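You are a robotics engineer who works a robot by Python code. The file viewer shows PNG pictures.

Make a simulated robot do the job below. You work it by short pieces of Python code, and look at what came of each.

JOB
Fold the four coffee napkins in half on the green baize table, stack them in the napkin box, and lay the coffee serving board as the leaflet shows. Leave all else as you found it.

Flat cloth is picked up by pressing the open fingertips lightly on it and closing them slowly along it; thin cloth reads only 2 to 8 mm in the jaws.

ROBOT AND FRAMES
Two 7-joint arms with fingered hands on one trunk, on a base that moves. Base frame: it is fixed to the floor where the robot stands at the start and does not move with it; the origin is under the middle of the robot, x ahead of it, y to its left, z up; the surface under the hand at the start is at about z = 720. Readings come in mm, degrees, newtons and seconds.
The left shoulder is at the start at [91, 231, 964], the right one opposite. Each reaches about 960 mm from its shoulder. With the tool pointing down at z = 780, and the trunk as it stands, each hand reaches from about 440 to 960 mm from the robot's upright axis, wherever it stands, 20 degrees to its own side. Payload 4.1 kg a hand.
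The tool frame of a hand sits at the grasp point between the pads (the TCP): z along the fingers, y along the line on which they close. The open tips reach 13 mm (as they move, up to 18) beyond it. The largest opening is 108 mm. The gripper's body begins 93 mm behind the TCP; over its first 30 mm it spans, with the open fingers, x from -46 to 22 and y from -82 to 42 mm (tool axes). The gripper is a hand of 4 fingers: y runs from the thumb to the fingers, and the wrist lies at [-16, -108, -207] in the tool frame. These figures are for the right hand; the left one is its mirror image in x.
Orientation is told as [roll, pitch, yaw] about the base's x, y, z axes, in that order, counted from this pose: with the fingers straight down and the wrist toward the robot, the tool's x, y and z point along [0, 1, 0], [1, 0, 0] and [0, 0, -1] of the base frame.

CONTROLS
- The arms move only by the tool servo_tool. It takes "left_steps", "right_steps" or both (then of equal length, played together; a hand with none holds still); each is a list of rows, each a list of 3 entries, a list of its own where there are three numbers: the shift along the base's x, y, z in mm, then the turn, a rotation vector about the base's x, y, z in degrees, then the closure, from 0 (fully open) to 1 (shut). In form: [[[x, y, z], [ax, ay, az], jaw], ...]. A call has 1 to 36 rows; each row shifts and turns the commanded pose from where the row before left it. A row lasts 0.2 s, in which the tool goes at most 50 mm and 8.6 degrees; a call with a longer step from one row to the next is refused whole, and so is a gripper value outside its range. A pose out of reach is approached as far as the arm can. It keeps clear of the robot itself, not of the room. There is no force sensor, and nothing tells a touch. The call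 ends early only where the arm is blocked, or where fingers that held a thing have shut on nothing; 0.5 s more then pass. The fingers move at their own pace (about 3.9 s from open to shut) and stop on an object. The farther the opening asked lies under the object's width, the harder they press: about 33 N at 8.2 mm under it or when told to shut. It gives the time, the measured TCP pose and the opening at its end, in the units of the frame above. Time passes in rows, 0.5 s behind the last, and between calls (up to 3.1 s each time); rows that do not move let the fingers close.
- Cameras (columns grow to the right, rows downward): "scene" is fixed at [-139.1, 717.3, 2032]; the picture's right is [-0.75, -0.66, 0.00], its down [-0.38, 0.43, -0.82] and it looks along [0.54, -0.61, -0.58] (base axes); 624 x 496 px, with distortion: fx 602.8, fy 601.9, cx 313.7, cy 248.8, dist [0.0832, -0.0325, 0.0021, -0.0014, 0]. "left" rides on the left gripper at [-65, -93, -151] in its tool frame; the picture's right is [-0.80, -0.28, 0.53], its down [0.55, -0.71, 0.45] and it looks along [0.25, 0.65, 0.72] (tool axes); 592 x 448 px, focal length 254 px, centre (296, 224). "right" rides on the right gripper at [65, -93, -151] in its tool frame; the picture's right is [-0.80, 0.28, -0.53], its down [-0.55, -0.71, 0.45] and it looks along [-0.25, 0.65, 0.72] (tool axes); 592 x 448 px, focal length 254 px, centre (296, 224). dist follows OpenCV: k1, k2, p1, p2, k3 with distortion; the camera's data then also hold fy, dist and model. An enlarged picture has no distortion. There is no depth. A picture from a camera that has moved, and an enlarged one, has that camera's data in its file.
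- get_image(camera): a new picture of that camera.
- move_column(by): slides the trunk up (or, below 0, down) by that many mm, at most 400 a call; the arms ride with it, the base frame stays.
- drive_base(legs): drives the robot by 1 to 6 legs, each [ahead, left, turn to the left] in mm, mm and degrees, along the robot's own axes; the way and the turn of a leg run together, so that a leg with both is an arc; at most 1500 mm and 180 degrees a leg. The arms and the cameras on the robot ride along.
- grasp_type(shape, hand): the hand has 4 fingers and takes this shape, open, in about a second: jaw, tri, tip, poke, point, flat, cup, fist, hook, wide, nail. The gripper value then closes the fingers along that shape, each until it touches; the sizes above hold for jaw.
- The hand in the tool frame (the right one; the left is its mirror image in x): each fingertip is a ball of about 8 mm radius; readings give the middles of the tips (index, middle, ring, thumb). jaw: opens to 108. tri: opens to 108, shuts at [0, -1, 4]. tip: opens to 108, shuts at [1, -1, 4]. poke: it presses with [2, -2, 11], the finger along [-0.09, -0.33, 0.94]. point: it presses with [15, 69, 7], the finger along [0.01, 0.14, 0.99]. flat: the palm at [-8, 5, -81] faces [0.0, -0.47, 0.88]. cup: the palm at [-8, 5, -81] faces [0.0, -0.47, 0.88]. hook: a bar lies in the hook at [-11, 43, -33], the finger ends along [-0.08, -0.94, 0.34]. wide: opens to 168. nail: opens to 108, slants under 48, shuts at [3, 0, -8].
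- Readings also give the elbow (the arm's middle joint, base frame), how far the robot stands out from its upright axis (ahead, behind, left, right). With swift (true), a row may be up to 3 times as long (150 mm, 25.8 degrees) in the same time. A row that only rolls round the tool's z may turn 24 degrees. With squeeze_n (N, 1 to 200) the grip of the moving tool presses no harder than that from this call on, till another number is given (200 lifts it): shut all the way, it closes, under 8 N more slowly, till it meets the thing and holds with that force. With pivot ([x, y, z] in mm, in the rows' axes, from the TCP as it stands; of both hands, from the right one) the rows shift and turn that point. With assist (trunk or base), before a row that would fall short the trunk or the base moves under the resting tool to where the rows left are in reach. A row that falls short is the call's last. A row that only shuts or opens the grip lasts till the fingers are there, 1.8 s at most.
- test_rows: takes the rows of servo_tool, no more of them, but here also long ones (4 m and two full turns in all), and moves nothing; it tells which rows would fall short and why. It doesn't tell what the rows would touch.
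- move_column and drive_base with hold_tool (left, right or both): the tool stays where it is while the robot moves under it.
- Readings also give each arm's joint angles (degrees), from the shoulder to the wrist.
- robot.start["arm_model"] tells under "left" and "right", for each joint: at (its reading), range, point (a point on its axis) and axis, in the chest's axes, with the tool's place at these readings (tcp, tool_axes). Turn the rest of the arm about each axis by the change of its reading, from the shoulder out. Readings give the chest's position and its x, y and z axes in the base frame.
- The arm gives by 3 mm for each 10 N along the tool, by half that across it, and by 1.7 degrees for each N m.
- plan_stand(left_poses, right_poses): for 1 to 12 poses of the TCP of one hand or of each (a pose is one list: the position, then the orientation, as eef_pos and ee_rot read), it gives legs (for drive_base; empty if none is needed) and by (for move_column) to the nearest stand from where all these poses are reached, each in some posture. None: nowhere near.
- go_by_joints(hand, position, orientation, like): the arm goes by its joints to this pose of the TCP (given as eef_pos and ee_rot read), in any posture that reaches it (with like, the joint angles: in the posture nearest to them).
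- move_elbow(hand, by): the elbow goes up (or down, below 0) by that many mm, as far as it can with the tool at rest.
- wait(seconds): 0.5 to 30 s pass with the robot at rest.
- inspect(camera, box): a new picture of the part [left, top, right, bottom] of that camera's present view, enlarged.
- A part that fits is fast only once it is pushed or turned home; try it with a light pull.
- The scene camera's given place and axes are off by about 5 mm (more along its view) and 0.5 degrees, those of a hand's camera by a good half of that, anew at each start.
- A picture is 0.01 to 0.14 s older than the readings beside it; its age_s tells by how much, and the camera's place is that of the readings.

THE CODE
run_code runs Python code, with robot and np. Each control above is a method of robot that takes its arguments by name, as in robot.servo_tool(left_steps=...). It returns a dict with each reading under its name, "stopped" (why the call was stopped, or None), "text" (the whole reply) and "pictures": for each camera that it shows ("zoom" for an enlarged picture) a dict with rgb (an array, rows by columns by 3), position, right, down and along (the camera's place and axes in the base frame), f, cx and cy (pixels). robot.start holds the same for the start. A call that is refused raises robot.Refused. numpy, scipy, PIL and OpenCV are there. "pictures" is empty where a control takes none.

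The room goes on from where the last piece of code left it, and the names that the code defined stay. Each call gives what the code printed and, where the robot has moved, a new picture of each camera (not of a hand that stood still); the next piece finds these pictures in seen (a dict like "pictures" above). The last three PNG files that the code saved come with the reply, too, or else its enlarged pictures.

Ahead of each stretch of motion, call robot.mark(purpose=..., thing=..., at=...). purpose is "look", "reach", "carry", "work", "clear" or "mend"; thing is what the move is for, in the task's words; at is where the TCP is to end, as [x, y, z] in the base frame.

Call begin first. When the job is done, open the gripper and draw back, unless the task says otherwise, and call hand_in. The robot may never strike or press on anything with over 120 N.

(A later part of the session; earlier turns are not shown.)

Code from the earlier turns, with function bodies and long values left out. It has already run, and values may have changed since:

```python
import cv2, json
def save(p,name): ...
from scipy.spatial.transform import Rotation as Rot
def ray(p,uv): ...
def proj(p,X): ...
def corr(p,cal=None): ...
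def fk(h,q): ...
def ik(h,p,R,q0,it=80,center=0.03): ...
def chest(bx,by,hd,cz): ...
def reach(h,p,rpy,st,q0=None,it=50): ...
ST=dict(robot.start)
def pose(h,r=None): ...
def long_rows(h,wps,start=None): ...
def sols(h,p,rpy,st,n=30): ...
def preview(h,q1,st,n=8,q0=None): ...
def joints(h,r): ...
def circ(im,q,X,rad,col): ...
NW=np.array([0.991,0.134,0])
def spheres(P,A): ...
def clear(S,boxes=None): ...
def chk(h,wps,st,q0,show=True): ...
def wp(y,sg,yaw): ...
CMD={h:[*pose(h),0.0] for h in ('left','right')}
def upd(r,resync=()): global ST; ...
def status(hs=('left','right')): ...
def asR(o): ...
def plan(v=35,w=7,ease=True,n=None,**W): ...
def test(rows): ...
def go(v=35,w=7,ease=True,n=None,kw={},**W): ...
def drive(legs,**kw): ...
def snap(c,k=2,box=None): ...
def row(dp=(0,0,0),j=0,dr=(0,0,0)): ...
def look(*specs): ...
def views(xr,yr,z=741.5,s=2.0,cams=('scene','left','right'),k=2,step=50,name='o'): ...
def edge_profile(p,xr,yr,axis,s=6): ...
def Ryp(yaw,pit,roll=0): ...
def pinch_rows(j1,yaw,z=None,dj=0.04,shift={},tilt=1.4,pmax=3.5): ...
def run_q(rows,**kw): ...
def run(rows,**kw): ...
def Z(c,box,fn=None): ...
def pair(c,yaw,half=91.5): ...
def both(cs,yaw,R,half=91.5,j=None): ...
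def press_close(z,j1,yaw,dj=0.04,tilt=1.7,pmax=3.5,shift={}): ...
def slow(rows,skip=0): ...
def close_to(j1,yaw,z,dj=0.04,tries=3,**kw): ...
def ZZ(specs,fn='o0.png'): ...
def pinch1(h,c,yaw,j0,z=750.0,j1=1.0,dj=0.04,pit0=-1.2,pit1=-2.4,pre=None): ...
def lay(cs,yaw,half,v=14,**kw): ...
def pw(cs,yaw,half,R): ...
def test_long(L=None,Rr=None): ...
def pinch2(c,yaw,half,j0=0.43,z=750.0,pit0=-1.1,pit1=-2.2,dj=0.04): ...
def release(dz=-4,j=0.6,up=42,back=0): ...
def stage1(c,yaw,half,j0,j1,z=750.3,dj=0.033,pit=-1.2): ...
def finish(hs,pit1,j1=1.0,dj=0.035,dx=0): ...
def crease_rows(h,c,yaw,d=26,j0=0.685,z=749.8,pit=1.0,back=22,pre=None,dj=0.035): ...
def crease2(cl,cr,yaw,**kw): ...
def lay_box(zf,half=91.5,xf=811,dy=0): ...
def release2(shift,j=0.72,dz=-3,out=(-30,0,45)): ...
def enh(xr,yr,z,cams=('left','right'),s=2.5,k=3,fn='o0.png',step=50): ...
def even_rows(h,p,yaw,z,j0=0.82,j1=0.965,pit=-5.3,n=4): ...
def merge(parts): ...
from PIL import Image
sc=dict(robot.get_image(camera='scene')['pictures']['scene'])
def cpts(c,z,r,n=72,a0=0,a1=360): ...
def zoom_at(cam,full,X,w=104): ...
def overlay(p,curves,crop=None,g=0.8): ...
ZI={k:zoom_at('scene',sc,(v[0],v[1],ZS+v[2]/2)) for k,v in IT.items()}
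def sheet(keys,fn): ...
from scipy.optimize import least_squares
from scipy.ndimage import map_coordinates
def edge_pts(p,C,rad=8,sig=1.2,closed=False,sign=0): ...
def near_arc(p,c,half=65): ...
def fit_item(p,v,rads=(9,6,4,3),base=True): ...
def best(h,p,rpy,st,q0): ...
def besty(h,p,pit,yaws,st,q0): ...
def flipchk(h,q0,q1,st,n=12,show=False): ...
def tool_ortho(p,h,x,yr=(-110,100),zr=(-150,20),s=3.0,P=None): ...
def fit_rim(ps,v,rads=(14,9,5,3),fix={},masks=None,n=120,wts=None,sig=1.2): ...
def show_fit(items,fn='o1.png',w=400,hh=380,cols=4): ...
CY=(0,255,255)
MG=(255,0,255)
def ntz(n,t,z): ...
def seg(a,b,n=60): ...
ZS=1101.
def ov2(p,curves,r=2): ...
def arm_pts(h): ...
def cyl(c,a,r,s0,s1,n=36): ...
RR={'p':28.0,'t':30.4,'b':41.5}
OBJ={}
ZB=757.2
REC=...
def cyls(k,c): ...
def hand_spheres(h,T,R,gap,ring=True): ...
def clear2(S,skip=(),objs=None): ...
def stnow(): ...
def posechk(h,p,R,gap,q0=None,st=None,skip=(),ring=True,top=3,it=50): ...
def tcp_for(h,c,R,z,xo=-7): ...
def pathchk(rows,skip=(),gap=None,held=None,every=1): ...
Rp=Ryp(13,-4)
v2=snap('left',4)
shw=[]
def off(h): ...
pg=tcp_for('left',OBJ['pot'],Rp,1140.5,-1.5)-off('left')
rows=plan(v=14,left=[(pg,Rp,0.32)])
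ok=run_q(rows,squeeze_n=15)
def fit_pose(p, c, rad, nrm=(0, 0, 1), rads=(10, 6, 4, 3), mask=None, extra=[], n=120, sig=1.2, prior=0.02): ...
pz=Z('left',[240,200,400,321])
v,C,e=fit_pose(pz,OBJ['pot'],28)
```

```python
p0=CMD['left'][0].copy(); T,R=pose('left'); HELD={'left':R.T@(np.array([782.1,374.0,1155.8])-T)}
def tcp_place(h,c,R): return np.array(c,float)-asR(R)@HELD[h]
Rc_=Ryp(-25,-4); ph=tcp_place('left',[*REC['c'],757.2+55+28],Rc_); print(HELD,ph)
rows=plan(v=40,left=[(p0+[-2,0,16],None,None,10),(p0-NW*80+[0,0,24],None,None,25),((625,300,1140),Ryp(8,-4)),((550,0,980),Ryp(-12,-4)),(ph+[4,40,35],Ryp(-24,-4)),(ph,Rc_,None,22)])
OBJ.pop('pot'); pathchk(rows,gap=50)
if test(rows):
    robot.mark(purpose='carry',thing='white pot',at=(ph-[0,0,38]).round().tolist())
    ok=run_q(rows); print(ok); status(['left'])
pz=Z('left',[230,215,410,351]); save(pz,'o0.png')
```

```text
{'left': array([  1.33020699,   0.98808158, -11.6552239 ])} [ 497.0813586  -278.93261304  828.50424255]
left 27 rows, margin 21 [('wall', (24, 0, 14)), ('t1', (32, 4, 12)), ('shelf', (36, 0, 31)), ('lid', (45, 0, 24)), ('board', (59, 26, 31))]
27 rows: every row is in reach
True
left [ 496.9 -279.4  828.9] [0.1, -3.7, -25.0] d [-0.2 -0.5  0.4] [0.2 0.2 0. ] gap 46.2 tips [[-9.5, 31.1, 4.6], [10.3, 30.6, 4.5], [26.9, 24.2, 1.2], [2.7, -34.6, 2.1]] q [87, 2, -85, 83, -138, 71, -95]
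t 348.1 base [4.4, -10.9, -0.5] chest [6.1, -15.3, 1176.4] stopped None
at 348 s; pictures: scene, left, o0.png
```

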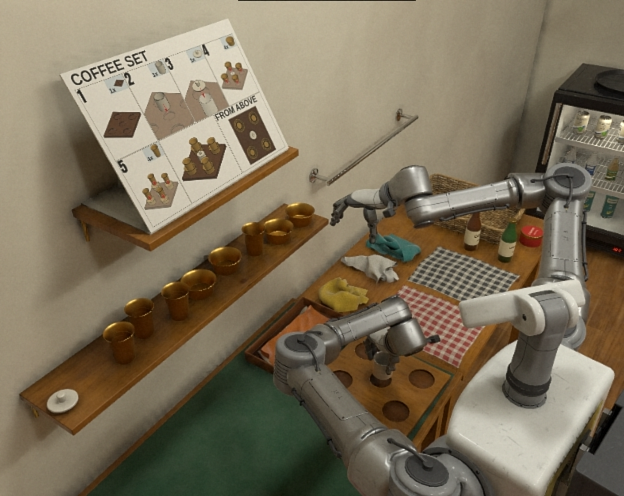

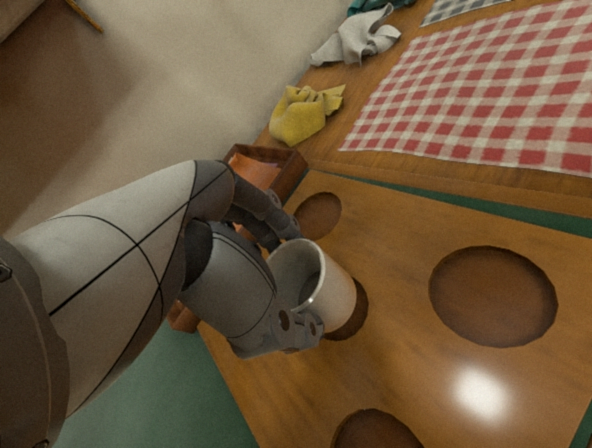

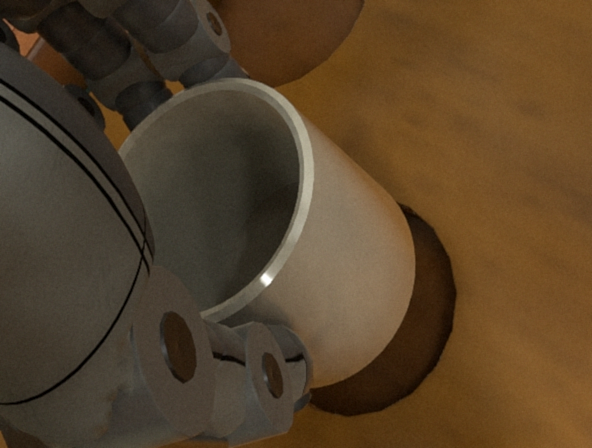

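```python
def inpoly(uv,poly): 
    c=np.array(poly,np.float32).reshape(-1,1,2); return np.array([cv2.pointPolygonTest(c,(float(u[0]),float(u[1])),False)>=0 for u in uv])
def full_uv(p,X):
    q=dict(corr(p)); d=X-q['position']; 
    return None
def handmask(h,X,poly):
    f=FULL[h]; uv=proj(f,X)
    if h=='right': uv=np.c_[592-uv[:,0],uv[:,1]]
    return ~inpoly(uv,poly)
FULL={}
def full(h): p=dict(robot.get_image(camera=h)['pictures'][h]); p['cam']=h; FULL[h]=corr(p); return p
POLY=[(0,236),(198,156),(238,168),(238,222),(256,243),(275,272),(281,303),(298,309),(323,314),(328,346),(300,357),(238,364),(60,448),(0,448)]
def body_curves(v,circs,n=120):
    R=Rot.from_rotvec(np.radians([-v[4],v[3],0])).as_matrix(); return [v[:3]+cpts((0,0),dz,r,n)@R.T for r,dz,_ in circs]
def fit_body(views_,c,circs,tilt=(0,0),rads=(8,5,3),prior=0.03,sig=1.0):
    # views_: (picture, weight, [circle indices], maskfn or None); circs: (r,dz,'all'|'near')
    v=np.r_[c,tilt].astype(float); t0=v[3:].copy(); qs=[corr(x[0]) for x in views_]
    for r_ in rads:
        Cs=body_curves(v,circs); T=[]
        for (p,wt,idx,mk),q in zip(views_,qs):
            s=np.linalg.norm(v[:3]-q['position'])/q['f']*wt
            for i in idx:
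                C=Cs[i]; e,nn,ok=edge_pts(p,C,r_,sig)
                if circs[i][2]=='near':
                    rad=C-C.mean(0); to=q['position']-C; to[:,2]=0; ok&=(rad*to).sum(1)/np.linalg.norm(rad,axis=1)/np.linalg.norm(to,axis=1)>0.1
                if mk is not None: ok&=mk(C)
                T.append((q,i,e,nn,ok,s,p))
        def f(w):
            Cs=body_curves(w,circs); return np.concatenate([(((proj(q,Cs[i])-e)*nn).sum(1))[ok]*s for q,i,e,nn,ok,s,p in T]+[prior*(w[3:]-t0)])
        r=least_squares(f,v,loss='cauchy',f_scale=0.15 if r_<8 else 0.5); v=r.x
    Cs=body_curves(v,circs); ov={}
    for q,i,e,nn,ok,s,p in T: ov.setdefault(id(p),(p,[]))[1].append((Cs[i][ok][::2],CY))
    return v,round(float(np.median(abs(r.fun))),3),list(ov.values())
def fit_board(p,keys,mk=None,rads=(10,6,3),z=ZB):
    q=corr(p); d=np.zeros(2); RRr=lambda k:30.4 if k=='c' else 35.85
    for r_ in rads:
        T=[]
        for k in keys:
            C=cpts(REC[k]+d,z,RRr(k),120); e,nn,ok=edge_pts(p,C,r_,1.0)
            if mk is not None: ok&=mk(C)
            T.append((k,e,nn,ok,np.linalg.norm(C[0]-q['position'])/q['f']))
        f=lambda w:np.concatenate([(((proj(q,cpts(REC[k]+w,z,RRr(k),120))-e)*nn).sum(1))[ok]*s for k,e,nn,ok,s in T])
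        r=least_squares(f,d,loss='cauchy',f_scale=0.25); d=r.x
    return d,round(float(np.median(abs(r.fun))),2),[(cpts(REC[k]+d,z,RRr(k),120)[ok][::2],MG) for k,e,nn,ok,s in T]
def showp(lst,fn='o0.png'):
    ims=[overlay(p,[c for c in cs if len(c[0])]) for p,cs in lst]; H=max(i.shape[0] for i in ims)
    Image.fromarray(np.hstack([np.pad(i,((0,H-i.shape[0]),(0,0),(0,0))) for i in ims])).save(fn)
full('left'); T,R=pose('left'); c0=T+R@HELD['left']
POT=[(28,0,'all'),(27.6,-53.5,'near'),(24.8,0,'all')]
v,e,ov=fit_body([(pz,1,[0,1,2],lambda C:handmask('left',C,POLY))],c0,POT,rads=(6,4,3)); print('pot',v.round(2),e,'guess',c0.round(1),'foot',body_curves(v,POT)[1][:-1].mean(0).round(1))
m3=snap('left',3)
PP=POLY+[]; potpoly=[(262,255),(285,232),(320,240),(360,280),(358,315),(330,338),(270,330)]
mk=lambda C:handmask('left',C,POLY)&handmask('left',C,potpoly)&handmask('left',C,[(235,170),(300,215),(305,240),(260,260),(235,230)])
for ks in (['c'],['NR'],['NL'],['FR'],['c','NR','NL']): print(ks,fit_board(m3,ks,mk)[:2])
ps=zoom_at('scene',sc,c0-[0,0,50])
cur=[(C[::2],CY) for C in body_curves(v,POT)[:2]]+[(cpts(REC['c']+[1.4,-1.4],ZB,30.4,60),MG)]
showp([(pz,ov[0][1]+fit_board(m3,['c'],mk)[2]),(ps,cur)])
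```

```text
pot [ 4.9724e+02 -2.7812e+02  8.4094e+02  6.0000e-01  1.2600e+00] 0.212 guess [ 497.7 -278.3  840.6] foot [ 496.7 -279.3  787.5]
['c'] (array([1.26563483, 1.64983051]), 0.08)
['NR'] (array([0.95742124, 1.77357083]), 0.09)
['NL'] (array([1.08119302, 1.46792726]), 0.12)
['FR'] (array([1.60248408, 1.64881188]), 0.1)
['c', 'NR', 'NL'] (array([1.05675356, 1.67340815]), 0.16)
at 348 s; pictures: o0.png
```

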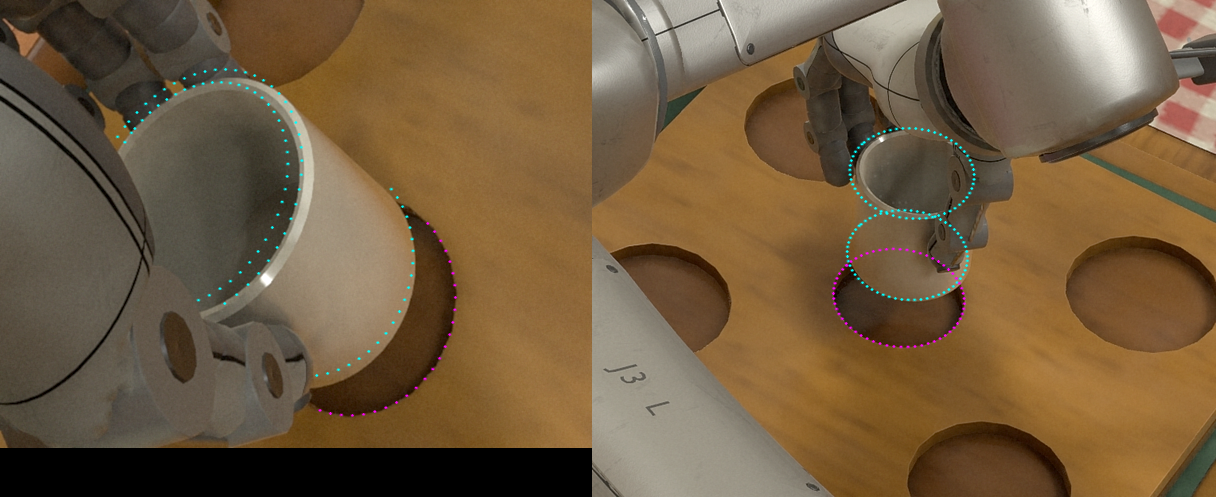

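```python
np.set_printoptions(suppress=True)
def fit_pts(obs,c,circs,tilt=(0,0),prior=0.02):
    # obs: (picture, circle index, points)
    v=np.r_[c,tilt].astype(float); t0=v[3:].copy()
    def f(w):
        Cs=body_curves(w,circs,361); out=[]
        for p,i,pts in obs:
            q=corr(p); U=proj(q,Cs[i]); s=np.linalg.norm(w[:3]-q['position'])/q['f']
            for u in pts:
                k=np.linalg.norm(U[:-1]-u,axis=1).argmin(); t=U[k+1]-U[k-1 if k else -2]; t/=np.linalg.norm(t); out.append(((u[0]-U[k,0])*t[1]-(u[1]-U[k,1])*t[0])*s)
        return np.r_[out,prior*(w[3:]-t0)]
    r=least_squares(f,v,diff_step=None,x_scale=1.0); return r.x,np.abs(r.fun).max().round(2)
v,e=fit_pts([(pz,0,[(122,150),(140,122),(165,101),(200,84),(232,78),(265,85),(292,104),(308,135),(314,175),(311,212),(298,250),(277,283),(250,305),(220,320)]),(pz,1,[(411,230),(415,260),(410,300),(392,340),(360,372),(325,385)])],c0,POT); print(v.round(2),e)
v,e,ov=fit_body([(pz,1,[0,1,2],lambda C:handmask('left',C,POLY))],v[:3],POT,tilt=v[3:],rads=(3,2.5)); print('pot',v.round(2),e,'foot',body_curves(v,POT)[1][:-1].mean(0).round(1))
cur=[(C[::2]+[1.4-1.1,-1.4-1.7,0],CY) for C in body_curves(v,POT)[:2]]+[(cpts(REC['c']+[1.4,-1.4],ZB,30.4,60),MG)]
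showp([(pz,ov[0][1]+fit_board(m3,['c'],mk)[2]),(ps,cur)])
```

```text
[ 494.9  -277.97  839.1    -0.78   -0.62] 0.65
pot [ 495.1  -277.99  839.63   -0.37   -0.6 ] 0.031 foot [ 495.4 -277.4  786.1]
at 348 s; pictures: o0.png
```

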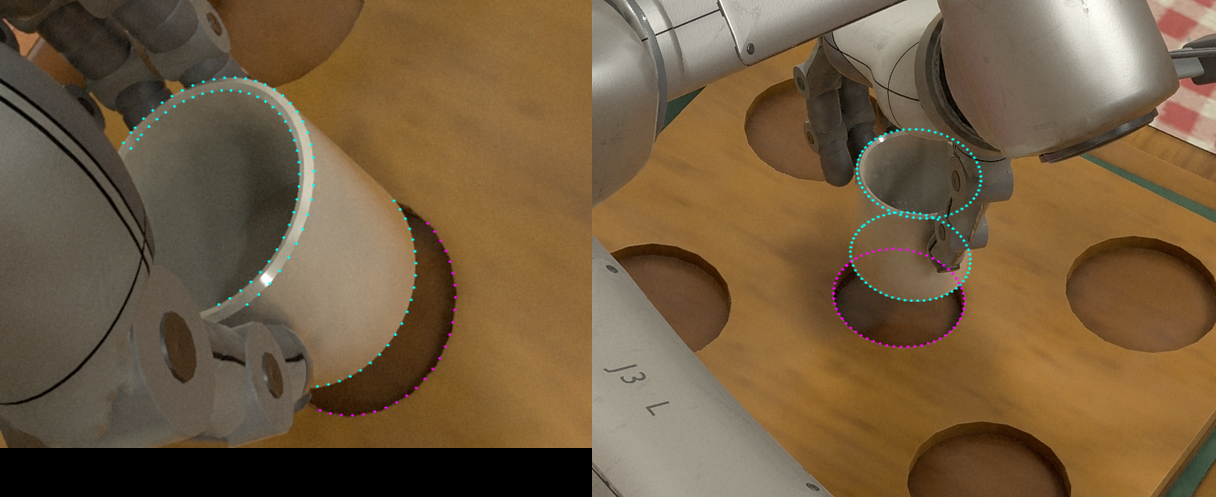

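```python
q=corr(ps); a0,a1=near_arc(ps,REC['NR'],45)
for k in ('NR','NL'):
    res=[]
    for dpt in np.arange(4,16,0.5):
        C=cpts(REC[k]+[1.4,-1.4],ZB-dpt,35.7,30,a0+180,a1+180); uv=proj(q,C); g=cv2.GaussianBlur(ps['rgb'].astype('float32'),(0,0),0.8)
        res.append(np.mean([map_coordinates(g[...,c],[uv[:,1],uv[:,0]],order=1).mean() for c in (2,)]))
    print(k,np.round(res).astype(int))
robot.mark(purpose='carry',thing='white pot',at=[500,-278,791])
p=CMD['left'][0]+[3.6,1.3,-24.5]
ok=run_q(plan(v=10,left=[(p+[-0.3,0,10],None),(p,None)])); status(['left'])
full('left'); pz=Z('left',[230,215,410,351]); T,R=pose('left')
v,e,ov=fit_body([(pz,1,[0,1,2],lambda C:handmask('left',C,POLY))],v[:3]+[3.6,1.3,-24.5],POT,tilt=v[3:],rads=(3,2.5)); print('pot',v.round(2),e,'foot',body_curves(v,POT)[1][:-1].mean(0).round(1))
m3=snap('left',3); d,e,_=fit_board(m3,['NR','NL'],mk); print('recess',REC['c']+d,e)
ps=zoom_at('scene',sc,[*REC['c'],780]); showp([(pz,[]),(ps,[])])
```

```text
NR [ 3  3  3  3  3  3  4  5  7  7  8  8  9 10 11 12 13 13 14 15 17 18 20 21]
NL [ 2  2  2  2  2  2  2  2  2  2  3  3  3  4  4  5  5  6  6  7  9 11 12 13]
left [ 500.7 -278.1  804.8] [0.1, -3.7, -25.0] d [ 0.  -0.5  0.8] [0.2 0.2 0. ] gap 46.2 tips [[-9.5, 31.1, 4.6], [10.3, 30.6, 4.5], [26.9, 24.2, 1.2], [2.7, -34.6, 2.1]] q [85, 1, -86, 81, -140, 69, -95]
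t 349.4 base [4.4, -10.9, -0.5] chest [6.1, -15.3, 1176.4] stopped None
pot [ 499.14 -276.69  815.59   -0.36   -0.58] 0.031 foot [ 499.5 -276.1  762.1]
recess [ 499.033794   -276.23174562] 0.12
at 349 s; pictures: scene, left, o0.png
```

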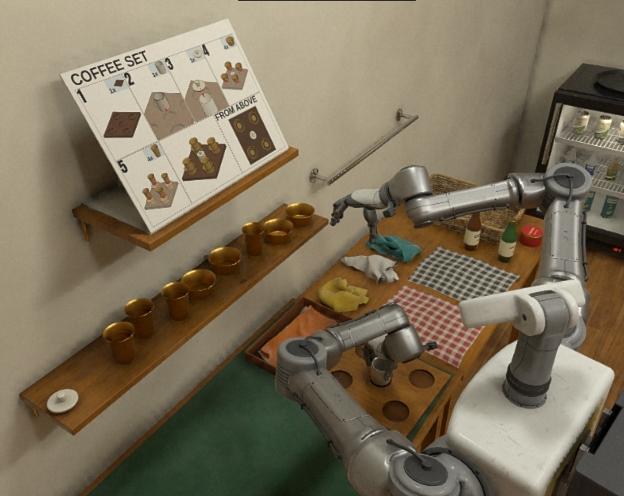

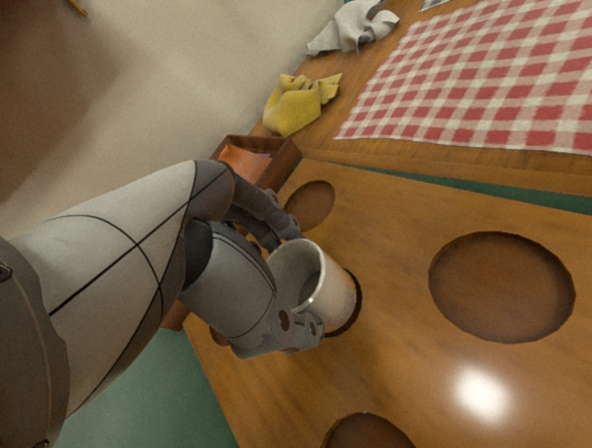

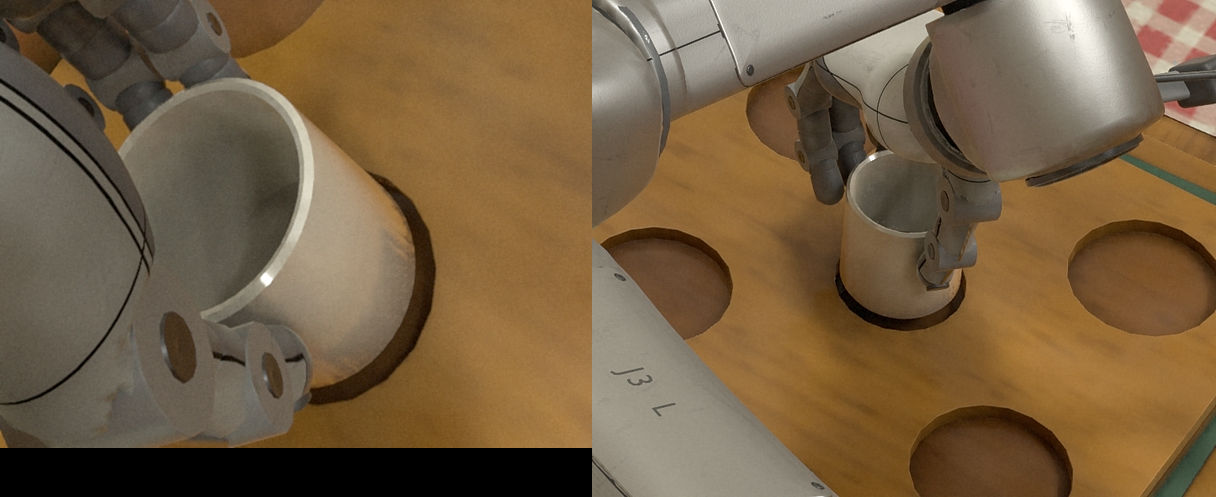

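```python
p=CMD['left'][0]+[-0.3,0,-14]
ok=run_q(plan(v=5,left=[(p,None)])); status(['left'])
full('left'); pz=Z('left',[230,215,410,351])
v,e,ov=fit_body([(pz,1,[0,2],lambda C:handmask('left',C,POLY))],v[:3]+(pose('left')[0]-T),POT,tilt=v[3:],rads=(3,2.5),prior=0.3); print('pot',v.round(2),e)
ps=zoom_at('scene',sc,[*REC['c'],780]); showp([(pz,ov[0][1]),(ps,[])])
```

```text
left [ 500.2 -277.8  793.3] [0.0, -3.8, -25.0] d [-0.2 -0.2  3.3] [0.1 0.2 0. ] gap 46.6 tips [[-10.1, 30.2, 4.2], [10.3, 30.6, 4.5], [26.9, 24.2, 1.2], [2.7, -34.6, 2.1]] q [84, 0, -87, 80, -141, 68, -95]
t 350.9 base [4.4, -10.9, -0.5] chest [5.6, -15.0, 1176.8] stopped None
pot [ 497.88 -276.26  805.72    0.19   -0.06] 0.027
at 351 s; pictures: scene, left, o0.png
```

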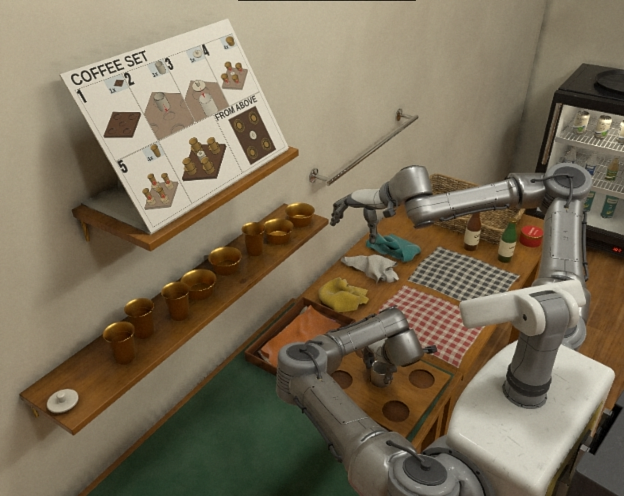

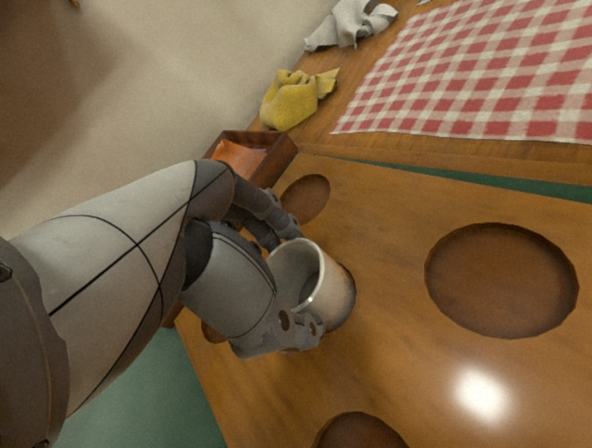

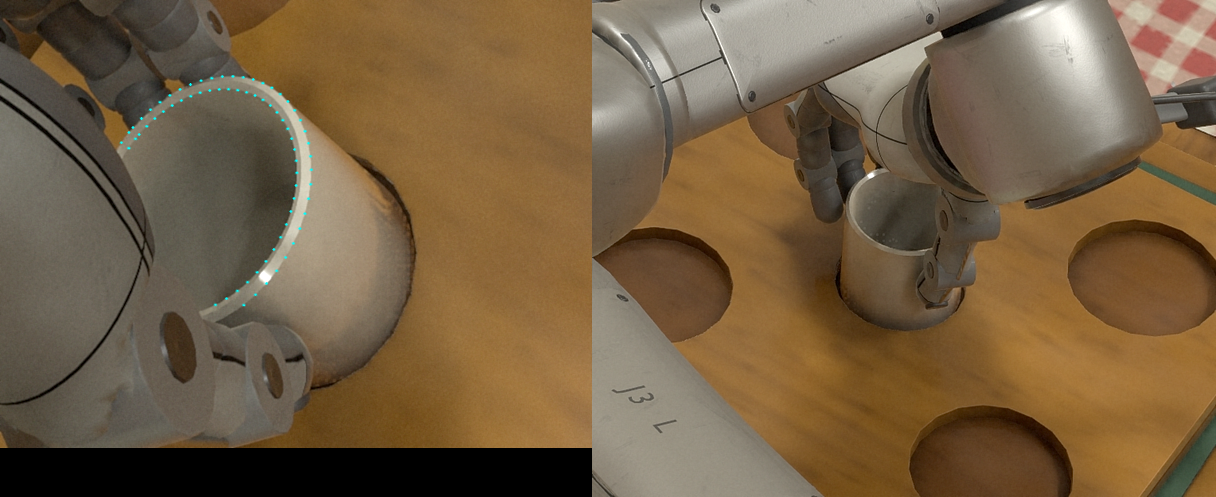

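```python
POTC=v[:3].copy()
pl_=Z('scene',[38,380,88,420]); print(pl_['rgb'].shape,pl_['f'])
im=cv2.resize(pl_['rgb'],None,fx=2,fy=2,interpolation=cv2.INTER_CUBIC); Image.fromarray(im).save('o0.png')
u=proj(corr(v2),OBJ['lid'])[0]; print(u); im=v2['rgb'][int(u[1])-200:int(u[1])+150,int(u[0])-200:int(u[0])+200]; Image.fromarray(cv2.resize(im,None,fx=2,fy=2)).save('o1.png')
```

```text
(497, 624, 3) 7540.9
[1147.0808585  1386.28996977]
at 351 s; pictures: o0.png, o1.png
```

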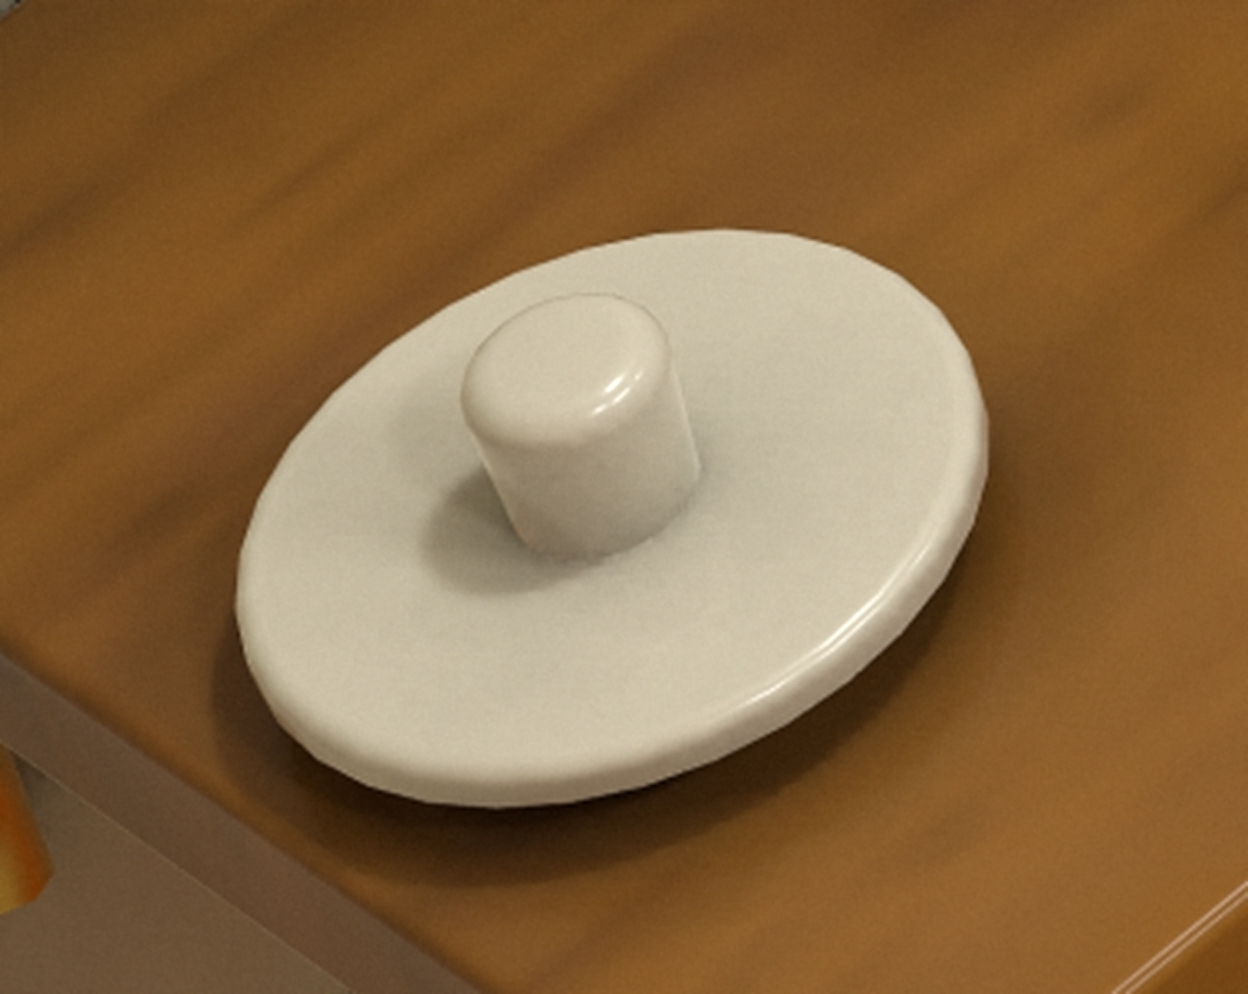

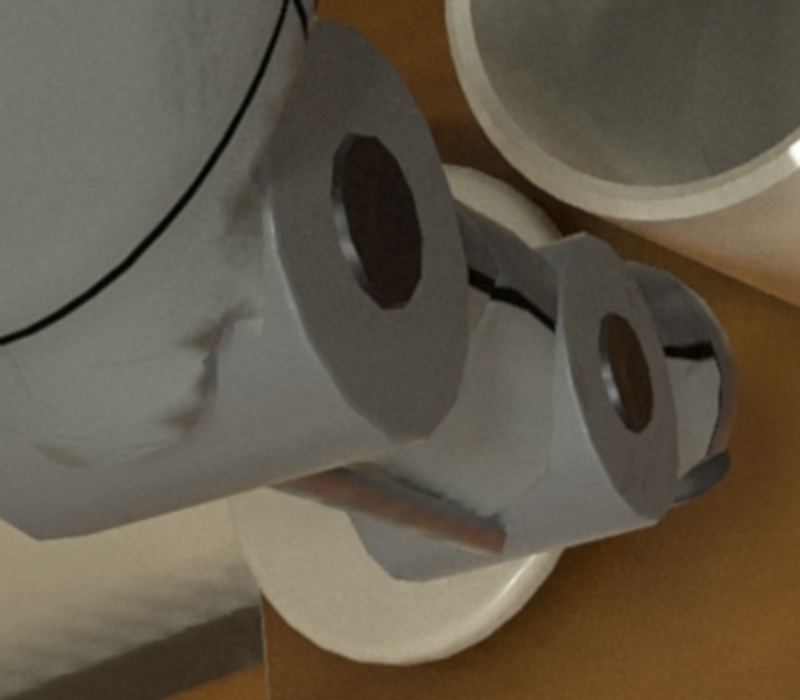

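```python
sp_=np.array([(237,605),(250,520),(290,440),(380,350),(500,280),(620,240),(730,229),(840,248),(930,305),(980,390),(987,470),(950,570),(860,670),(740,748),(620,793),(500,807),(390,793),(300,750),(255,680)])/2.-0.25
hp_=np.array([(450,166),(490,172),(525,195),(560,235),(232,510),(245,565),(280,615),(330,650),(400,664),(460,652),(515,612),(560,560)])/2.+[947,1186]
for r_ in (28,28.5,29,29.5):
    w,e=fit_pts([(pl_,0,sp_),(v2,0,hp_)],[757,442,1110],[(r_,0,'all')],prior=3); print(r_,w.round(1),e)
w,e=fit_pts([(pl_,0,sp_),(v2,0,hp_)],[757,442,1110],[(29,0,'all')],prior=3)
q=corr(pl_)
def h_on_axis(q,uv,c):
    d=ray(q,np.array(uv,float))[0]; o=q['position']; s=((c[:2]-o[:2])@d[:2])/(d[:2]@d[:2]); X=o+s*d; return X
print('knob top',h_on_axis(q,(565/2,368/2),w).round(1),'knob base',h_on_axis(q,(603/2,490/2),w).round(1))
LID=w[:3].copy()
for yaw,pit in ((13,-4),(20,-4),(25,-4),(25,0),(35,0)):
    R=Ryp(yaw,pit); p=tcp_for('left',LID,R,1123,-0.5); q,m,o=posechk('left',p,R,36,q0=np.array([91,70,-74,66,-101,66,-147.]),skip=('lid',)); print(yaw,pit,p.round(0),m,q.round(0),o)
```

```text
28 [ 757.7  443.1 1108.6   -0.5    0. ] 1.89
28.5 [ 757.9  443.1 1108.4   -0.3    0. ] 1.46
29 [ 758.1  443.1 1108.3   -0.1    0.1] 1.62
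29.5 [ 758.4  443.2 1108.1    0.     0.1] 2.35
knob top [ 758.1  443.1 1125.3] knob base [ 758.2  443.4 1111.3]
13 -4 [ 758.  443. 1127.] 18 [  89.   77.  -78.   67.  -95.   60. -154.] [('shelf', 14, 31), ('wall', 41, 14), ('t1', 98, 34)]
20 -4 [ 758.  443. 1127.] 28 [  92.   76.  -81.   68.  -99.   63. -144.] [('shelf', 14, 31), ('wall', 41, 14), ('t1', 90, 37)]
25 -4 [ 758.  443. 1127.] 34 [  93.   76.  -83.   69. -102.   65. -137.] [('shelf', 14, 31), ('wall', 41, 14), ('t1', 84, 37)]
25 0 [ 758.  443. 1127.] 30 [  93.   74.  -82.   64.  -98.   68. -142.] [('shelf', 14, 10), ('wall', 38, 14), ('t1', 87, 37)]
35 0 [ 758.  443. 1127.] 41 [  96.   72.  -85.   64. -102.   72. -130.] [('shelf', 14, 10), ('wall', 39, 14), ('t1', 80, 37)]
at 351 s; pictures: none, as the robot has not moved
```

```python
OBJ['lid']=np.array([758,443.2,1111.]); OBJ['pot']=np.array([497.9,-277.5,830.]); OBJ['b4']=np.array([852.6,-341,1138.8]); OBJ['b2']=np.array([845.6,-53.8,1138.8])
def Rg3(yaw,pit,lean):  # lean about the closing axis, + = wrist toward tool +x
    return Ryp(yaw,pit)@Rot.from_euler('y',-lean,degrees=True).as_matrix()
print(Rg3(0,0,20)@np.array([0,0,-200.]))
def tipz(h,p,R,gap):
    S=hand_spheres(h,p,R,gap); return [round(S[i][0][2],1) for i in (0,7,14,21)]
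for k in ('b4','b3'):
    for yaw,pit,ln in ((7,-2,0),(20,-2,0),(7,-2,-10),(7,-5,-10)):
        R=Rg3(yaw,pit,ln); p=tcp_for('right',OBJ[k],R,1129,-2.5); q,m,o=posechk('right',p,R,97,skip=(k,)); print(k,yaw,pit,ln,p.round(0),m,o,posechk('right',p+[0,0,25],R,97,q,skip=(k,))[2][:2],tipz('right',p,R,83))
for k in ('FL','FR','NR','NL'):
    for yaw in (0,20,40,60,80):
        R=Rg3(yaw,-2,0); p=tcp_for('right',REC[k],R,778,-2.5); q,m,o=posechk('right',p,R,97,skip=('board','table')); print(k,yaw,m,q.round(0),o[:2])
```

```text
[  0.          68.40402867 187.93852416]
b4 7 -2 0 [ 852. -339. 1133.] 58 [('shelf', 20, 31), ('wall', 36, 12), ('b3', 57, 12)] [('wall', 36, 12), ('shelf', 45, 31)] [np.float64(1130.7), np.float64(1130.7), np.float64(1134.7), np.float64(1128.8)]
b4 20 -2 0 [ 852. -339. 1133.] 57 [('shelf', 20, 31), ('wall', 32, 26), ('b3', 45, 12)] [('wall', 32, 26), ('shelf', 45, 31)] [np.float64(1130.7), np.float64(1130.7), np.float64(1134.7), np.float64(1128.8)]
b4 7 -2 -10 [ 852. -339. 1133.] 59 [('shelf', 19, 31), ('wall', 36, 10), ('b3', 58, 10)] [('wall', 36, 10), ('shelf', 44, 31)] [np.float64(1132.7), np.float64(1129.4), np.float64(1130.2), np.float64(1128.3)]
b4 7 -5 -10 [ 852. -339. 1133.] 63 [('shelf', 16, 31), ('wall', 36, 17), ('b3', 58, 10)] [('wall', 36, 17), ('shelf', 41, 31)] [np.float64(1135.3), np.float64(1132.0), np.float64(1132.8), np.float64(1125.7)]
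b3 7 -2 0 [ 839. -237. 1133.] 57 [('shelf', 20, 31), ('wall', 35, 12), ('upper', 36, 0)] [('upper', 21, 0), ('wall', 35, 12)] [np.float64(1130.7), np.float64(1130.7), np.float64(1134.7), np.float64(1128.8)]
b3 20 -2 0 [ 838. -237. 1133.] 59 [('shelf', 20, 31), ('wall', 32, 26), ('t4', 32, 15)] [('upper', 23, 1), ('wall', 32, 26)] [np.float64(1130.7), np.float64(1130.7), np.float64(1134.7), np.float64(1128.8)]
b3 7 -2 -10 [ 839. -238. 1133.] 61 [('shelf', 19, 31), ('wall', 35, 10), ('b4', 42, 26)] [('wall', 35, 10), ('upper', 36, 1)] [np.float64(1132.7), np.float64(1129.4), np.float64(1130.2), np.float64(1128.3)]
b3 7 -5 -10 [ 839. -238. 1133.] 63 [('shelf', 16, 31), ('wall', 36, 17), ('b4', 42, 26)] [('wall', 36, 17), ('shelf', 41, 31)] [np.float64(1135.3), np.float64(1132.0), np.float64(1132.8), np.float64(1125.7)]
FL 0 23 [ 57.  57. -92. 121.  16. -67.  99.] [('nbox', 15, 10), ('pot', 36, 33)]
FL 20 24 [ 57.  62. -92. 119.  16. -49.  82.] [('nbox', 12, 24), ('pot', 19, 33)]
FL 40 27 [ 60.  64. -95. 116.  26. -31.  60.] [('nbox', 11, 24), ('pot', 13, 33)]
FL 60 30 [  69.   64. -102.  113.   53.  -17.   25.] [('nbox', 18, 24), ('pot', 21, 33)]
FL 80 36 [ 68.  62. -91. 107. 103. -29. -37.] [('nbox', 31, 24), ('pot', 38, 33)]
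FR 0 27 [ 53.  73. -91. 117.  16. -48.  93.] [('nbox', 23, 10), ('pot', 34, 33)]
FR 20 30 [ 54.  76. -92. 113.  20. -29.  74.] [('nbox', 20, 24), ('pot', 48, 34)]
FR 40 33 [  61.   77. -100.  110.   42.  -14.   41.] [('nbox', 19, 24), ('pot', 62, 34)]
FR 60 38 [ 63.  75. -90. 105. 105. -23. -33.] [('nbox', 26, 24), ('pot', 69, 16)]
FR 80 45 [ 54.  70. -71.  95. 118. -46. -63.] [('nbox', 39, 24), ('pot', 55, 14)]
NR 0 6 [ 38.  88. -96. 138. -11. -54. 107.] [('pot', 35, 14), ('nbox', 202, 10)]
NR 20 11 [ 38.  92. -96. 132. -16. -32.  96.] [('pot', 23, 12), ('nbox', 199, 24)]
NR 40 16 [ 39.  93. -94. 127. -12. -13.  79.] [('pot', 22, 12), ('nbox', 199, 24)]
NR 60 14 [  58.   93. -111.  130.   38.   -4.   19.] [('pot', 18, 26), ('nbox', 205, 24)]
NR 80 17 [ 56.  90. -92. 127. 113. -25. -61.] [('pot', 20, 26), ('nbox', 218, 24)]
NL 0 -1 [ 40.  63. -97. 144.  -6. -85. 104.] [('pot', 18, 26), ('nbox', 194, 10)]
NL 20 1 [  44.   70. -101.  142.   -8.  -63.   92.] [('pot', 30, 28), ('nbox', 192, 24)]
NL 40 5 [  48.   76. -102.  139.   -6.  -42.   77.] [('pot', 46, 29), ('nbox', 191, 24)]
NL 60 7 [  53.   78. -104.  136.    7.  -25.   53.] [('pot', 60, 30), ('nbox', 197, 24)]
NL 80 8 [  62.   77. -108.  136.   44.  -17.    9.] [('pot', 53, 34), ('nbox', 211, 24)]
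at 351 s; pictures: none, as the robot has not moved
```

```python
for yaw,ln in ((45,0),(60,0),(45,15),(30,25)):
    R=Rg3(yaw,-2,ln); p=tcp_for('right',REC['NL'],R,778,-2.5)
    print(yaw,ln,posechk('right',p+[0,0,40],R,97,skip=('board','table'))[1:],posechk('right',p,R,97,skip=('board','table'))[1]); test_long(None,[((560,-250,950),Rg3(yaw/2,-2,ln)),(p+[0,0,40],R),(p,R)])
import itertools
for k,skip in (('b1',()),('b2',()),('b2',('b1',)),('b1',('b2',))):
    res=[]
    for yaw,pit,ln in itertools.product((-10,7,25,45,60,75),(-2,-6),(-25,-15,0,15,25,35)):
        R=Rg3(yaw,pit,ln); p=tcp_for('right',OBJ[k],R,1129,-2.5); q,m,o=posechk('right',p,R,94,skip=(k,'shelf')+skip,it=25)
        o2=posechk('right',p+[0,0,20],R,94,q,skip=(k,'shelf')+skip,it=10)[2]
        res.append((min(o[0][1]*2,o2[0][1]*2 if o2[0][0]!='upper' else o2[0][1],m),yaw,pit,ln,m,o[:2],o2[:2],np.round(tipz('right',p,R,83)).astype(int).tolist()))
    print(k,skip)
    for r_ in sorted(res,key=lambda x:-x[0])[:7]: print('  ',r_)
```

```text
45 0 (0, [('pot', 56, 26), ('nbox', 197, 24), ('shelf', 364, 30)]) 5
right hand would fall short: row 2, 3 (row 2: the arm would meet the other arm; short by 156.0 mm and 17.0 degrees; the last pose is in reach with the trunk moved by 100.0 mm; with assist the robot looks for a place from which the rows are in reach)
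60 0 (2, [('pot', 72, 26), ('nbox', 202, 24), ('shelf', 363, 35)]) 7
right hand would fall short: row 2, 3 (row 2: the arm would meet the other arm; short by 147.0 mm and 21.0 degrees; the last pose is in reach with the trunk moved by 100.0 mm; with assist the robot looks for a place from which the rows are in reach)
45 15 (-1, [('pot', 58, 24), ('nbox', 199, 24), ('shelf', 374, 28)]) 2
right hand would fall short: row 1, 2, 3 (row 1: the arm would meet the other arm; short by 5.0 mm and 0.0 degrees; another posture of the arm reaches the last pose; with assist the robot looks for a place from which the rows are in reach)
30 25 (-1, [('pot', 45, 24), ('nbox', 199, 24), ('shelf', 372, 28)]) 1
right hand would fall short: row 1, 2, 3 (row 1: the arm would meet the other arm; short by 37.0 mm and 4.0 degrees; another posture of the arm reaches the last pose; with assist the robot looks for a place from which the rows are in reach)
b1 ()
   (32, -10, -6, -25, 54, [('wall', 16, 10), ('b2', 17, 27)], [('wall', 16, 10), ('b2', 27, 26)], [1139, 1131, 1127, 1124])
   (32, 7, -2, -25, 54, [('wall', 16, 17), ('b2', 31, 28)], [('wall', 16, 17), ('upper', 16, 0)], [1136, 1128, 1124, 1128])
   (30, -10, -2, -25, 53, [('wall', 15, 10), ('b2', 16, 27)], [('wall', 15, 10), ('upper', 17, 0)], [1136, 1128, 1124, 1128])
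   (30, 7, -6, -25, 56, [('wall', 15, 24), ('b2', 32, 28)], [('wall', 15, 24), ('upper', 25, 0)], [1139, 1131, 1127, 1124])
   (26, 25, -6, 25, 42, [('wall', 13, 24), ('t3', 17, 16)], [('wall', 13, 24), ('upper', 15, 0)], [1129, 1137, 1148, 1126])
   (20, 25, -6, -15, 52, [('wall', 10, 26), ('upper', 30, 0)], [('wall', 10, 26), ('upper', 10, 0)], [1137, 1132, 1132, 1125])
   (18, 25, -6, -25, 53, [('wall', 9, 26), ('b2', 40, 34)], [('wall', 9, 26), ('upper', 25, 0)], [1139, 1131, 1127, 1124])
b2 ()
   (22, 60, -6, 25, 56, [('wall', 11, 24), ('b1', 13, 12)], [('wall', 11, 24), ('upper', 13, 0)], [1129, 1137, 1148, 1126])
   (20, 60, -6, 35, 52, [('b1', 10, 13), ('wall', 14, 24)], [('wall', 14, 24), ('t4', 20, 31)], [1128, 1138, 1152, 1127])
   (14, 45, -6, 35, 53, [('wall', 7, 24), ('b1', 18, 14)], [('wall', 7, 24), ('b1', 30, 12)], [1128, 1138, 1152, 1127])
   (14, 60, -2, 35, 53, [('b1', 7, 13), ('wall', 13, 24)], [('wall', 13, 24), ('b1', 18, 12)], [1124, 1135, 1149, 1130])
   (12, -10, -6, -25, 62, [('wall', 6, 10), ('t4', 9, 30)], [('wall', 6, 10), ('t4', 22, 29)], [1139, 1131, 1127, 1124])
   (12, -10, -6, -15, 56, [('wall', 6, 10), ('t4', 22, 29)], [('wall', 6, 10), ('upper', 10, 0)], [1137, 1132, 1132, 1125])
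   (12, 7, -2, -25, 63, [('wall', 6, 17), ('t4', 15, 34)], [('wall', 6, 17), ('upper', 16, 0)], [1136, 1128, 1124, 1128])
b2 ('b1',)
   (28, 60, -6, 35, 52, [('wall', 14, 24), ('t4', 20, 31)], [('wall', 14, 24), ('t4', 20, 31)], [1128, 1138, 1152, 1127])
   (26, 60, -2, 35, 53, [('wall', 13, 24), ('t4', 20, 31)], [('wall', 13, 24), ('t4', 20, 31)], [1124, 1135, 1149, 1130])
   (22, 60, -6, 25, 56, [('wall', 11, 24), ('t4', 20, 31)], [('wall', 11, 24), ('upper', 13, 0)], [1129, 1137, 1148, 1126])
   (20, 75, -6, 35, 50, [('t4', 11, 32), ('wall', 23, 24)], [('t4', 10, 32), ('wall', 23, 24)], [1128, 1138, 1152, 1127])
   (16, 75, -2, 35, 53, [('t4', 12, 31), ('wall', 23, 24)], [('t4', 8, 32), ('upper', 21, 0)], [1124, 1135, 1149, 1130])
   (16, 75, -6, 25, 59, [('t4', 8, 33), ('wall', 20, 24)], [('t4', 8, 32), ('upper', 13, 0)], [1129, 1137, 1148, 1126])
   (14, 45, -6, 35, 53, [('wall', 7, 24), ('t4', 33, 31)], [('wall', 7, 24), ('t4', 33, 31)], [1128, 1138, 1152, 1127])
b1 ('b2',)
   (32, -10, -6, -25, 54, [('wall', 16, 10), ('upper', 47, 0)], [('wall', 16, 10), ('upper', 27, 0)], [1139, 1131, 1127, 1124])
   (32, 7, -2, -25, 54, [('wall', 16, 17), ('upper', 36, 0)], [('wall', 16, 17), ('upper', 16, 0)], [1136, 1128, 1124, 1128])
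   (30, -10, -2, -25, 53, [('wall', 15, 10), ('upper', 37, 0)], [('wall', 15, 10), ('upper', 17, 0)], [1136, 1128, 1124, 1128])
   (30, 7, -6, -25, 56, [('wall', 15, 24), ('upper', 45, 0)], [('wall', 15, 24), ('upper', 25, 0)], [1139, 1131, 1127, 1124])
   (26, 25, -6, 25, 42, [('wall', 13, 24), ('t3', 17, 16)], [('wall', 13, 24), ('upper', 15, 0)], [1129, 1137, 1148, 1126])
   (20, 25, -6, -15, 52, [('wall', 10, 26), ('upper', 30, 0)], [('wall', 10, 26), ('upper', 10, 0)], [1137, 1132, 1132, 1125])
   (18, 25, -6, -25, 53, [('wall', 9, 26), ('upper', 45, 0)], [('wall', 9, 26), ('upper', 25, 0)], [1139, 1131, 1127, 1124])
at 351 s; pictures: scene
```

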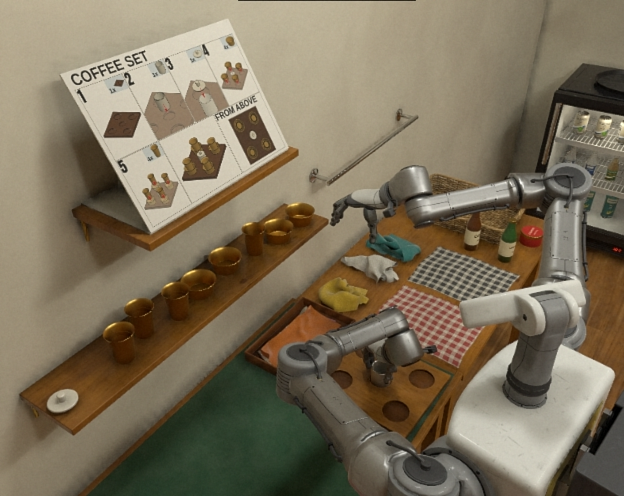

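```python
for k in ('NL','NR'):
    for yaw in (10,30,50,70):
        R=Rg3(yaw,-2,-25); p=tcp_for('right',REC[k],R,778,-2.5); q,m,o=posechk('right',p,R,97,skip=('board','table')); print(k,yaw,m,posechk('right',p+[0,0,50],R,97,q)[1],q.round(0),o[:1])
qLs=np.array([91,70,-74,66,-101,66,-147.]); qLb=np.array(ST['left_joint angles'])
for k,sk in (('t1',()),('t2',('t1',)),('t3',('t1','t2'))):
    for yaw,pit,ln in ((13,-4,0),(13,-6,20),(7,-8,30),(0,-12,30),(-10,-15,20),(-10,-15,35)):
        R=Rg3(yaw,pit,ln); p=tcp_for('left',OBJ[k],R,1160,-2); q,m,o=posechk('left',p,R,76,qLs,skip=(k,'lid')+sk); q2,m2,o2=posechk('left',p+[0,0,32],R,76,q,skip=(k,'lid')+sk)
        print(k,yaw,pit,ln,m,m2,o[:2],o2[:1],np.round(tipz('left',p,R,58)).astype(int).tolist())
for k in ('FL','NL'):
    for pit,ln in ((-4,0),(-8,30)):
        print(k,pit,ln,[(yaw,)+posechk('left',tcp_for('left',REC[k],Rg3(yaw,pit,ln),812,-2),Rg3(yaw,pit,ln),76,qLb,top=1,skip=('board','table'))[1:] for yaw in (-45,-25,-5)])
for k,sk in (('t4',('b2','b3')),('t3',('b1','t2'))):
    for yaw,pit,ln in ((7,-10,-15),(7,-10,-30),(7,-18,0),(20,-12,-25)):
        R=Rg3(yaw,pit,ln); p=tcp_for('right',OBJ[k],R,1160,-2); q,m,o=posechk('right',p,R,76,skip=(k,)+sk); q2,m2,o2=posechk('right',p+[0,0,32],R,76,q,skip=(k,)+sk)
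        print('R',k,yaw,pit,ln,m,m2,o[:2],o2[:1],np.round(tipz('right',p,R,58)).astype(int).tolist())
```

```text
NL 10 9 2 [ 31.  79. -88. 134. -17. -34. 116.] [('pot', 10, 28)]
NL 30 14 8 [ 40.  80. -92. 130.  -2. -14.  93.] [('pot', 13, 30)]
NL 50 13 6 [  63.   78. -111.  131.   49.   -5.   39.] [('pot', 18, 30)]
NL 70 19 14 [ 57.  74. -87. 125. 112. -31. -27.] [('pot', 23, 35)]
NR 10 23 17 [  5.  90. -58. 120. -20.  -5. 118.] [('pot', 29, 10)]
NR 30 22 21 [  44.   93. -100.  121.   24.    8.   66.] [('pot', 21, 10)]
NR 50 26 22 [ 38.  88. -70. 117. 129. -32. -41.] [('pot', 21, 19)]
NR 70 32 29 [ 44.  83. -71. 110. 132. -50. -54.] [('pot', 12, 28)]
t1 13 -4 0 35 32 [('upper', -5, 0), ('leaf', 15, 0)] [('upper', -22, 0)] [1163, 1163, 1167, 1159]
t1 13 -6 20 35 34 [('t2', 35, 10), ('wall', 40, 12)] [('upper', 21, 37)] [1168, 1161, 1159, 1157]
t1 7 -8 30 22 22 [('t2', 30, 10), ('wall', 39, 26)] [('wall', 39, 26)] [1171, 1161, 1156, 1156]
t1 0 -12 30 10 11 [('t2', 24, 10), ('wall', 36, 26)] [('wall', 36, 26)] [1173, 1164, 1158, 1153]
t1 -10 -15 20 -1 -1 [('t2', 16, 10), ('wall', 35, 26)] [('t2', 31, 10)] [1173, 1167, 1165, 1151]
t1 -10 -15 35 -1 -1 [('t2', 17, 10), ('wall', 32, 26)] [('wall', 32, 26)] [1176, 1165, 1158, 1151]
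t2 13 -4 0 38 35 [('upper', -39, 1), ('leaf', -20, 1)] [('upper', -48, 0)] [1163, 1163, 1167, 1159]
t2 13 -6 20 41 39 [('upper', 11, 0), ('wall', 17, 12)] [('upper', -16, 0)] [1168, 1161, 1159, 1157]
t2 7 -8 30 29 28 [('wall', 15, 26), ('shelf', 45, 31)] [('wall', 15, 26)] [1171, 1161, 1156, 1156]
t2 0 -12 30 17 17 [('wall', 13, 26), ('shelf', 41, 31)] [('wall', 13, 26)] [1173, 1164, 1158, 1153]
t2 -10 -15 20 4 4 [('wall', 11, 26), ('shelf', 40, 31)] [('wall', 11, 26)] [1173, 1167, 1165, 1151]
t2 -10 -15 35 -1 -1 [('wall', 9, 26), ('shelf', 39, 31)] [('wall', 9, 26)] [1176, 1165, 1158, 1151]
t3 13 -4 0 42 42 [('upper', -44, 1), ('leaf', -26, 1)] [('leaf', -45, 1)] [1163, 1163, 1167, 1159]
t3 13 -6 20 54 51 [('upper', -14, 1), ('leaf', 4, 1)] [('upper', -44, 1)] [1168, 1161, 1159, 1157]
t3 7 -8 30 45 43 [('upper', 30, 0), ('wall', 40, 26)] [('upper', -1, 0)] [1171, 1161, 1156, 1156]
t3 0 -12 30 33 32 [('wall', 38, 26), ('upper', 39, 0)] [('upper', 7, 0)] [1173, 1164, 1158, 1153]
t3 -10 -15 20 19 18 [('upper', 29, 0), ('wall', 36, 26)] [('upper', -3, 0)] [1173, 1167, 1165, 1151]
t3 -10 -15 35 10 11 [('wall', 34, 26), ('shelf', 39, 31)] [('upper', 33, 0)] [1176, 1165, 1158, 1151]
FL -4 0 [(-45, 38, [('nbox', 43, 24)]), (-25, 33, [('nbox', 40, 24)]), (-5, 28, [('nbox', 41, 17)])]
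FL -8 30 [(-45, 23, [('nbox', 35, 24)]), (-25, 26, [('nbox', 32, 24)]), (-5, 7, [('nbox', 33, 24)])]
NL -4 0 [(-45, 21, [('pot', 28, 26)]), (-25, 23, [('pot', 29, 12)]), (-5, 17, [('pot', 31, 12)])]
NL -8 30 [(-45, 25, [('pot', 28, 26)]), (-25, 2, [('pot', 32, 12)]), (-5, 7, [('pot', 36, 10)])]
R t4 7 -10 -15 63 64 [('upper', 18, 0), ('wall', 33, 19)] [('upper', -6, 0)] [1169, 1164, 1164, 1155]
R t4 7 -10 -30 65 67 [('wall', 31, 26), ('shelf', 43, 31)] [('upper', 30, 37)] [1172, 1162, 1157, 1154]
R t4 7 -18 0 55 57 [('upper', 32, 0), ('wall', 36, 10)] [('upper', 8, 0)] [1171, 1171, 1175, 1150]
R t4 20 -12 -25 59 62 [('wall', 26, 26), ('shelf', 42, 31)] [('upper', 19, 1)] [1172, 1164, 1160, 1153]
R t3 7 -10 -15 46 45 [('upper', 15, 0), ('leaf', 34, 0)] [('upper', -12, 0)] [1169, 1164, 1164, 1155]
R t3 7 -10 -30 51 51 [('upper', 36, 0), ('wall', 41, 26)] [('upper', 6, 0)] [1172, 1162, 1157, 1154]
R t3 7 -18 0 41 41 [('upper', 38, 0), ('shelf', 38, 31)] [('upper', 15, 0)] [1171, 1171, 1175, 1150]
R t3 20 -12 -25 50 50 [('upper', 29, 0), ('wall', 36, 26)] [('upper', -3, 0)] [1172, 1164, 1160, 1153]
at 351 s; pictures: none, as the robot has not moved
```

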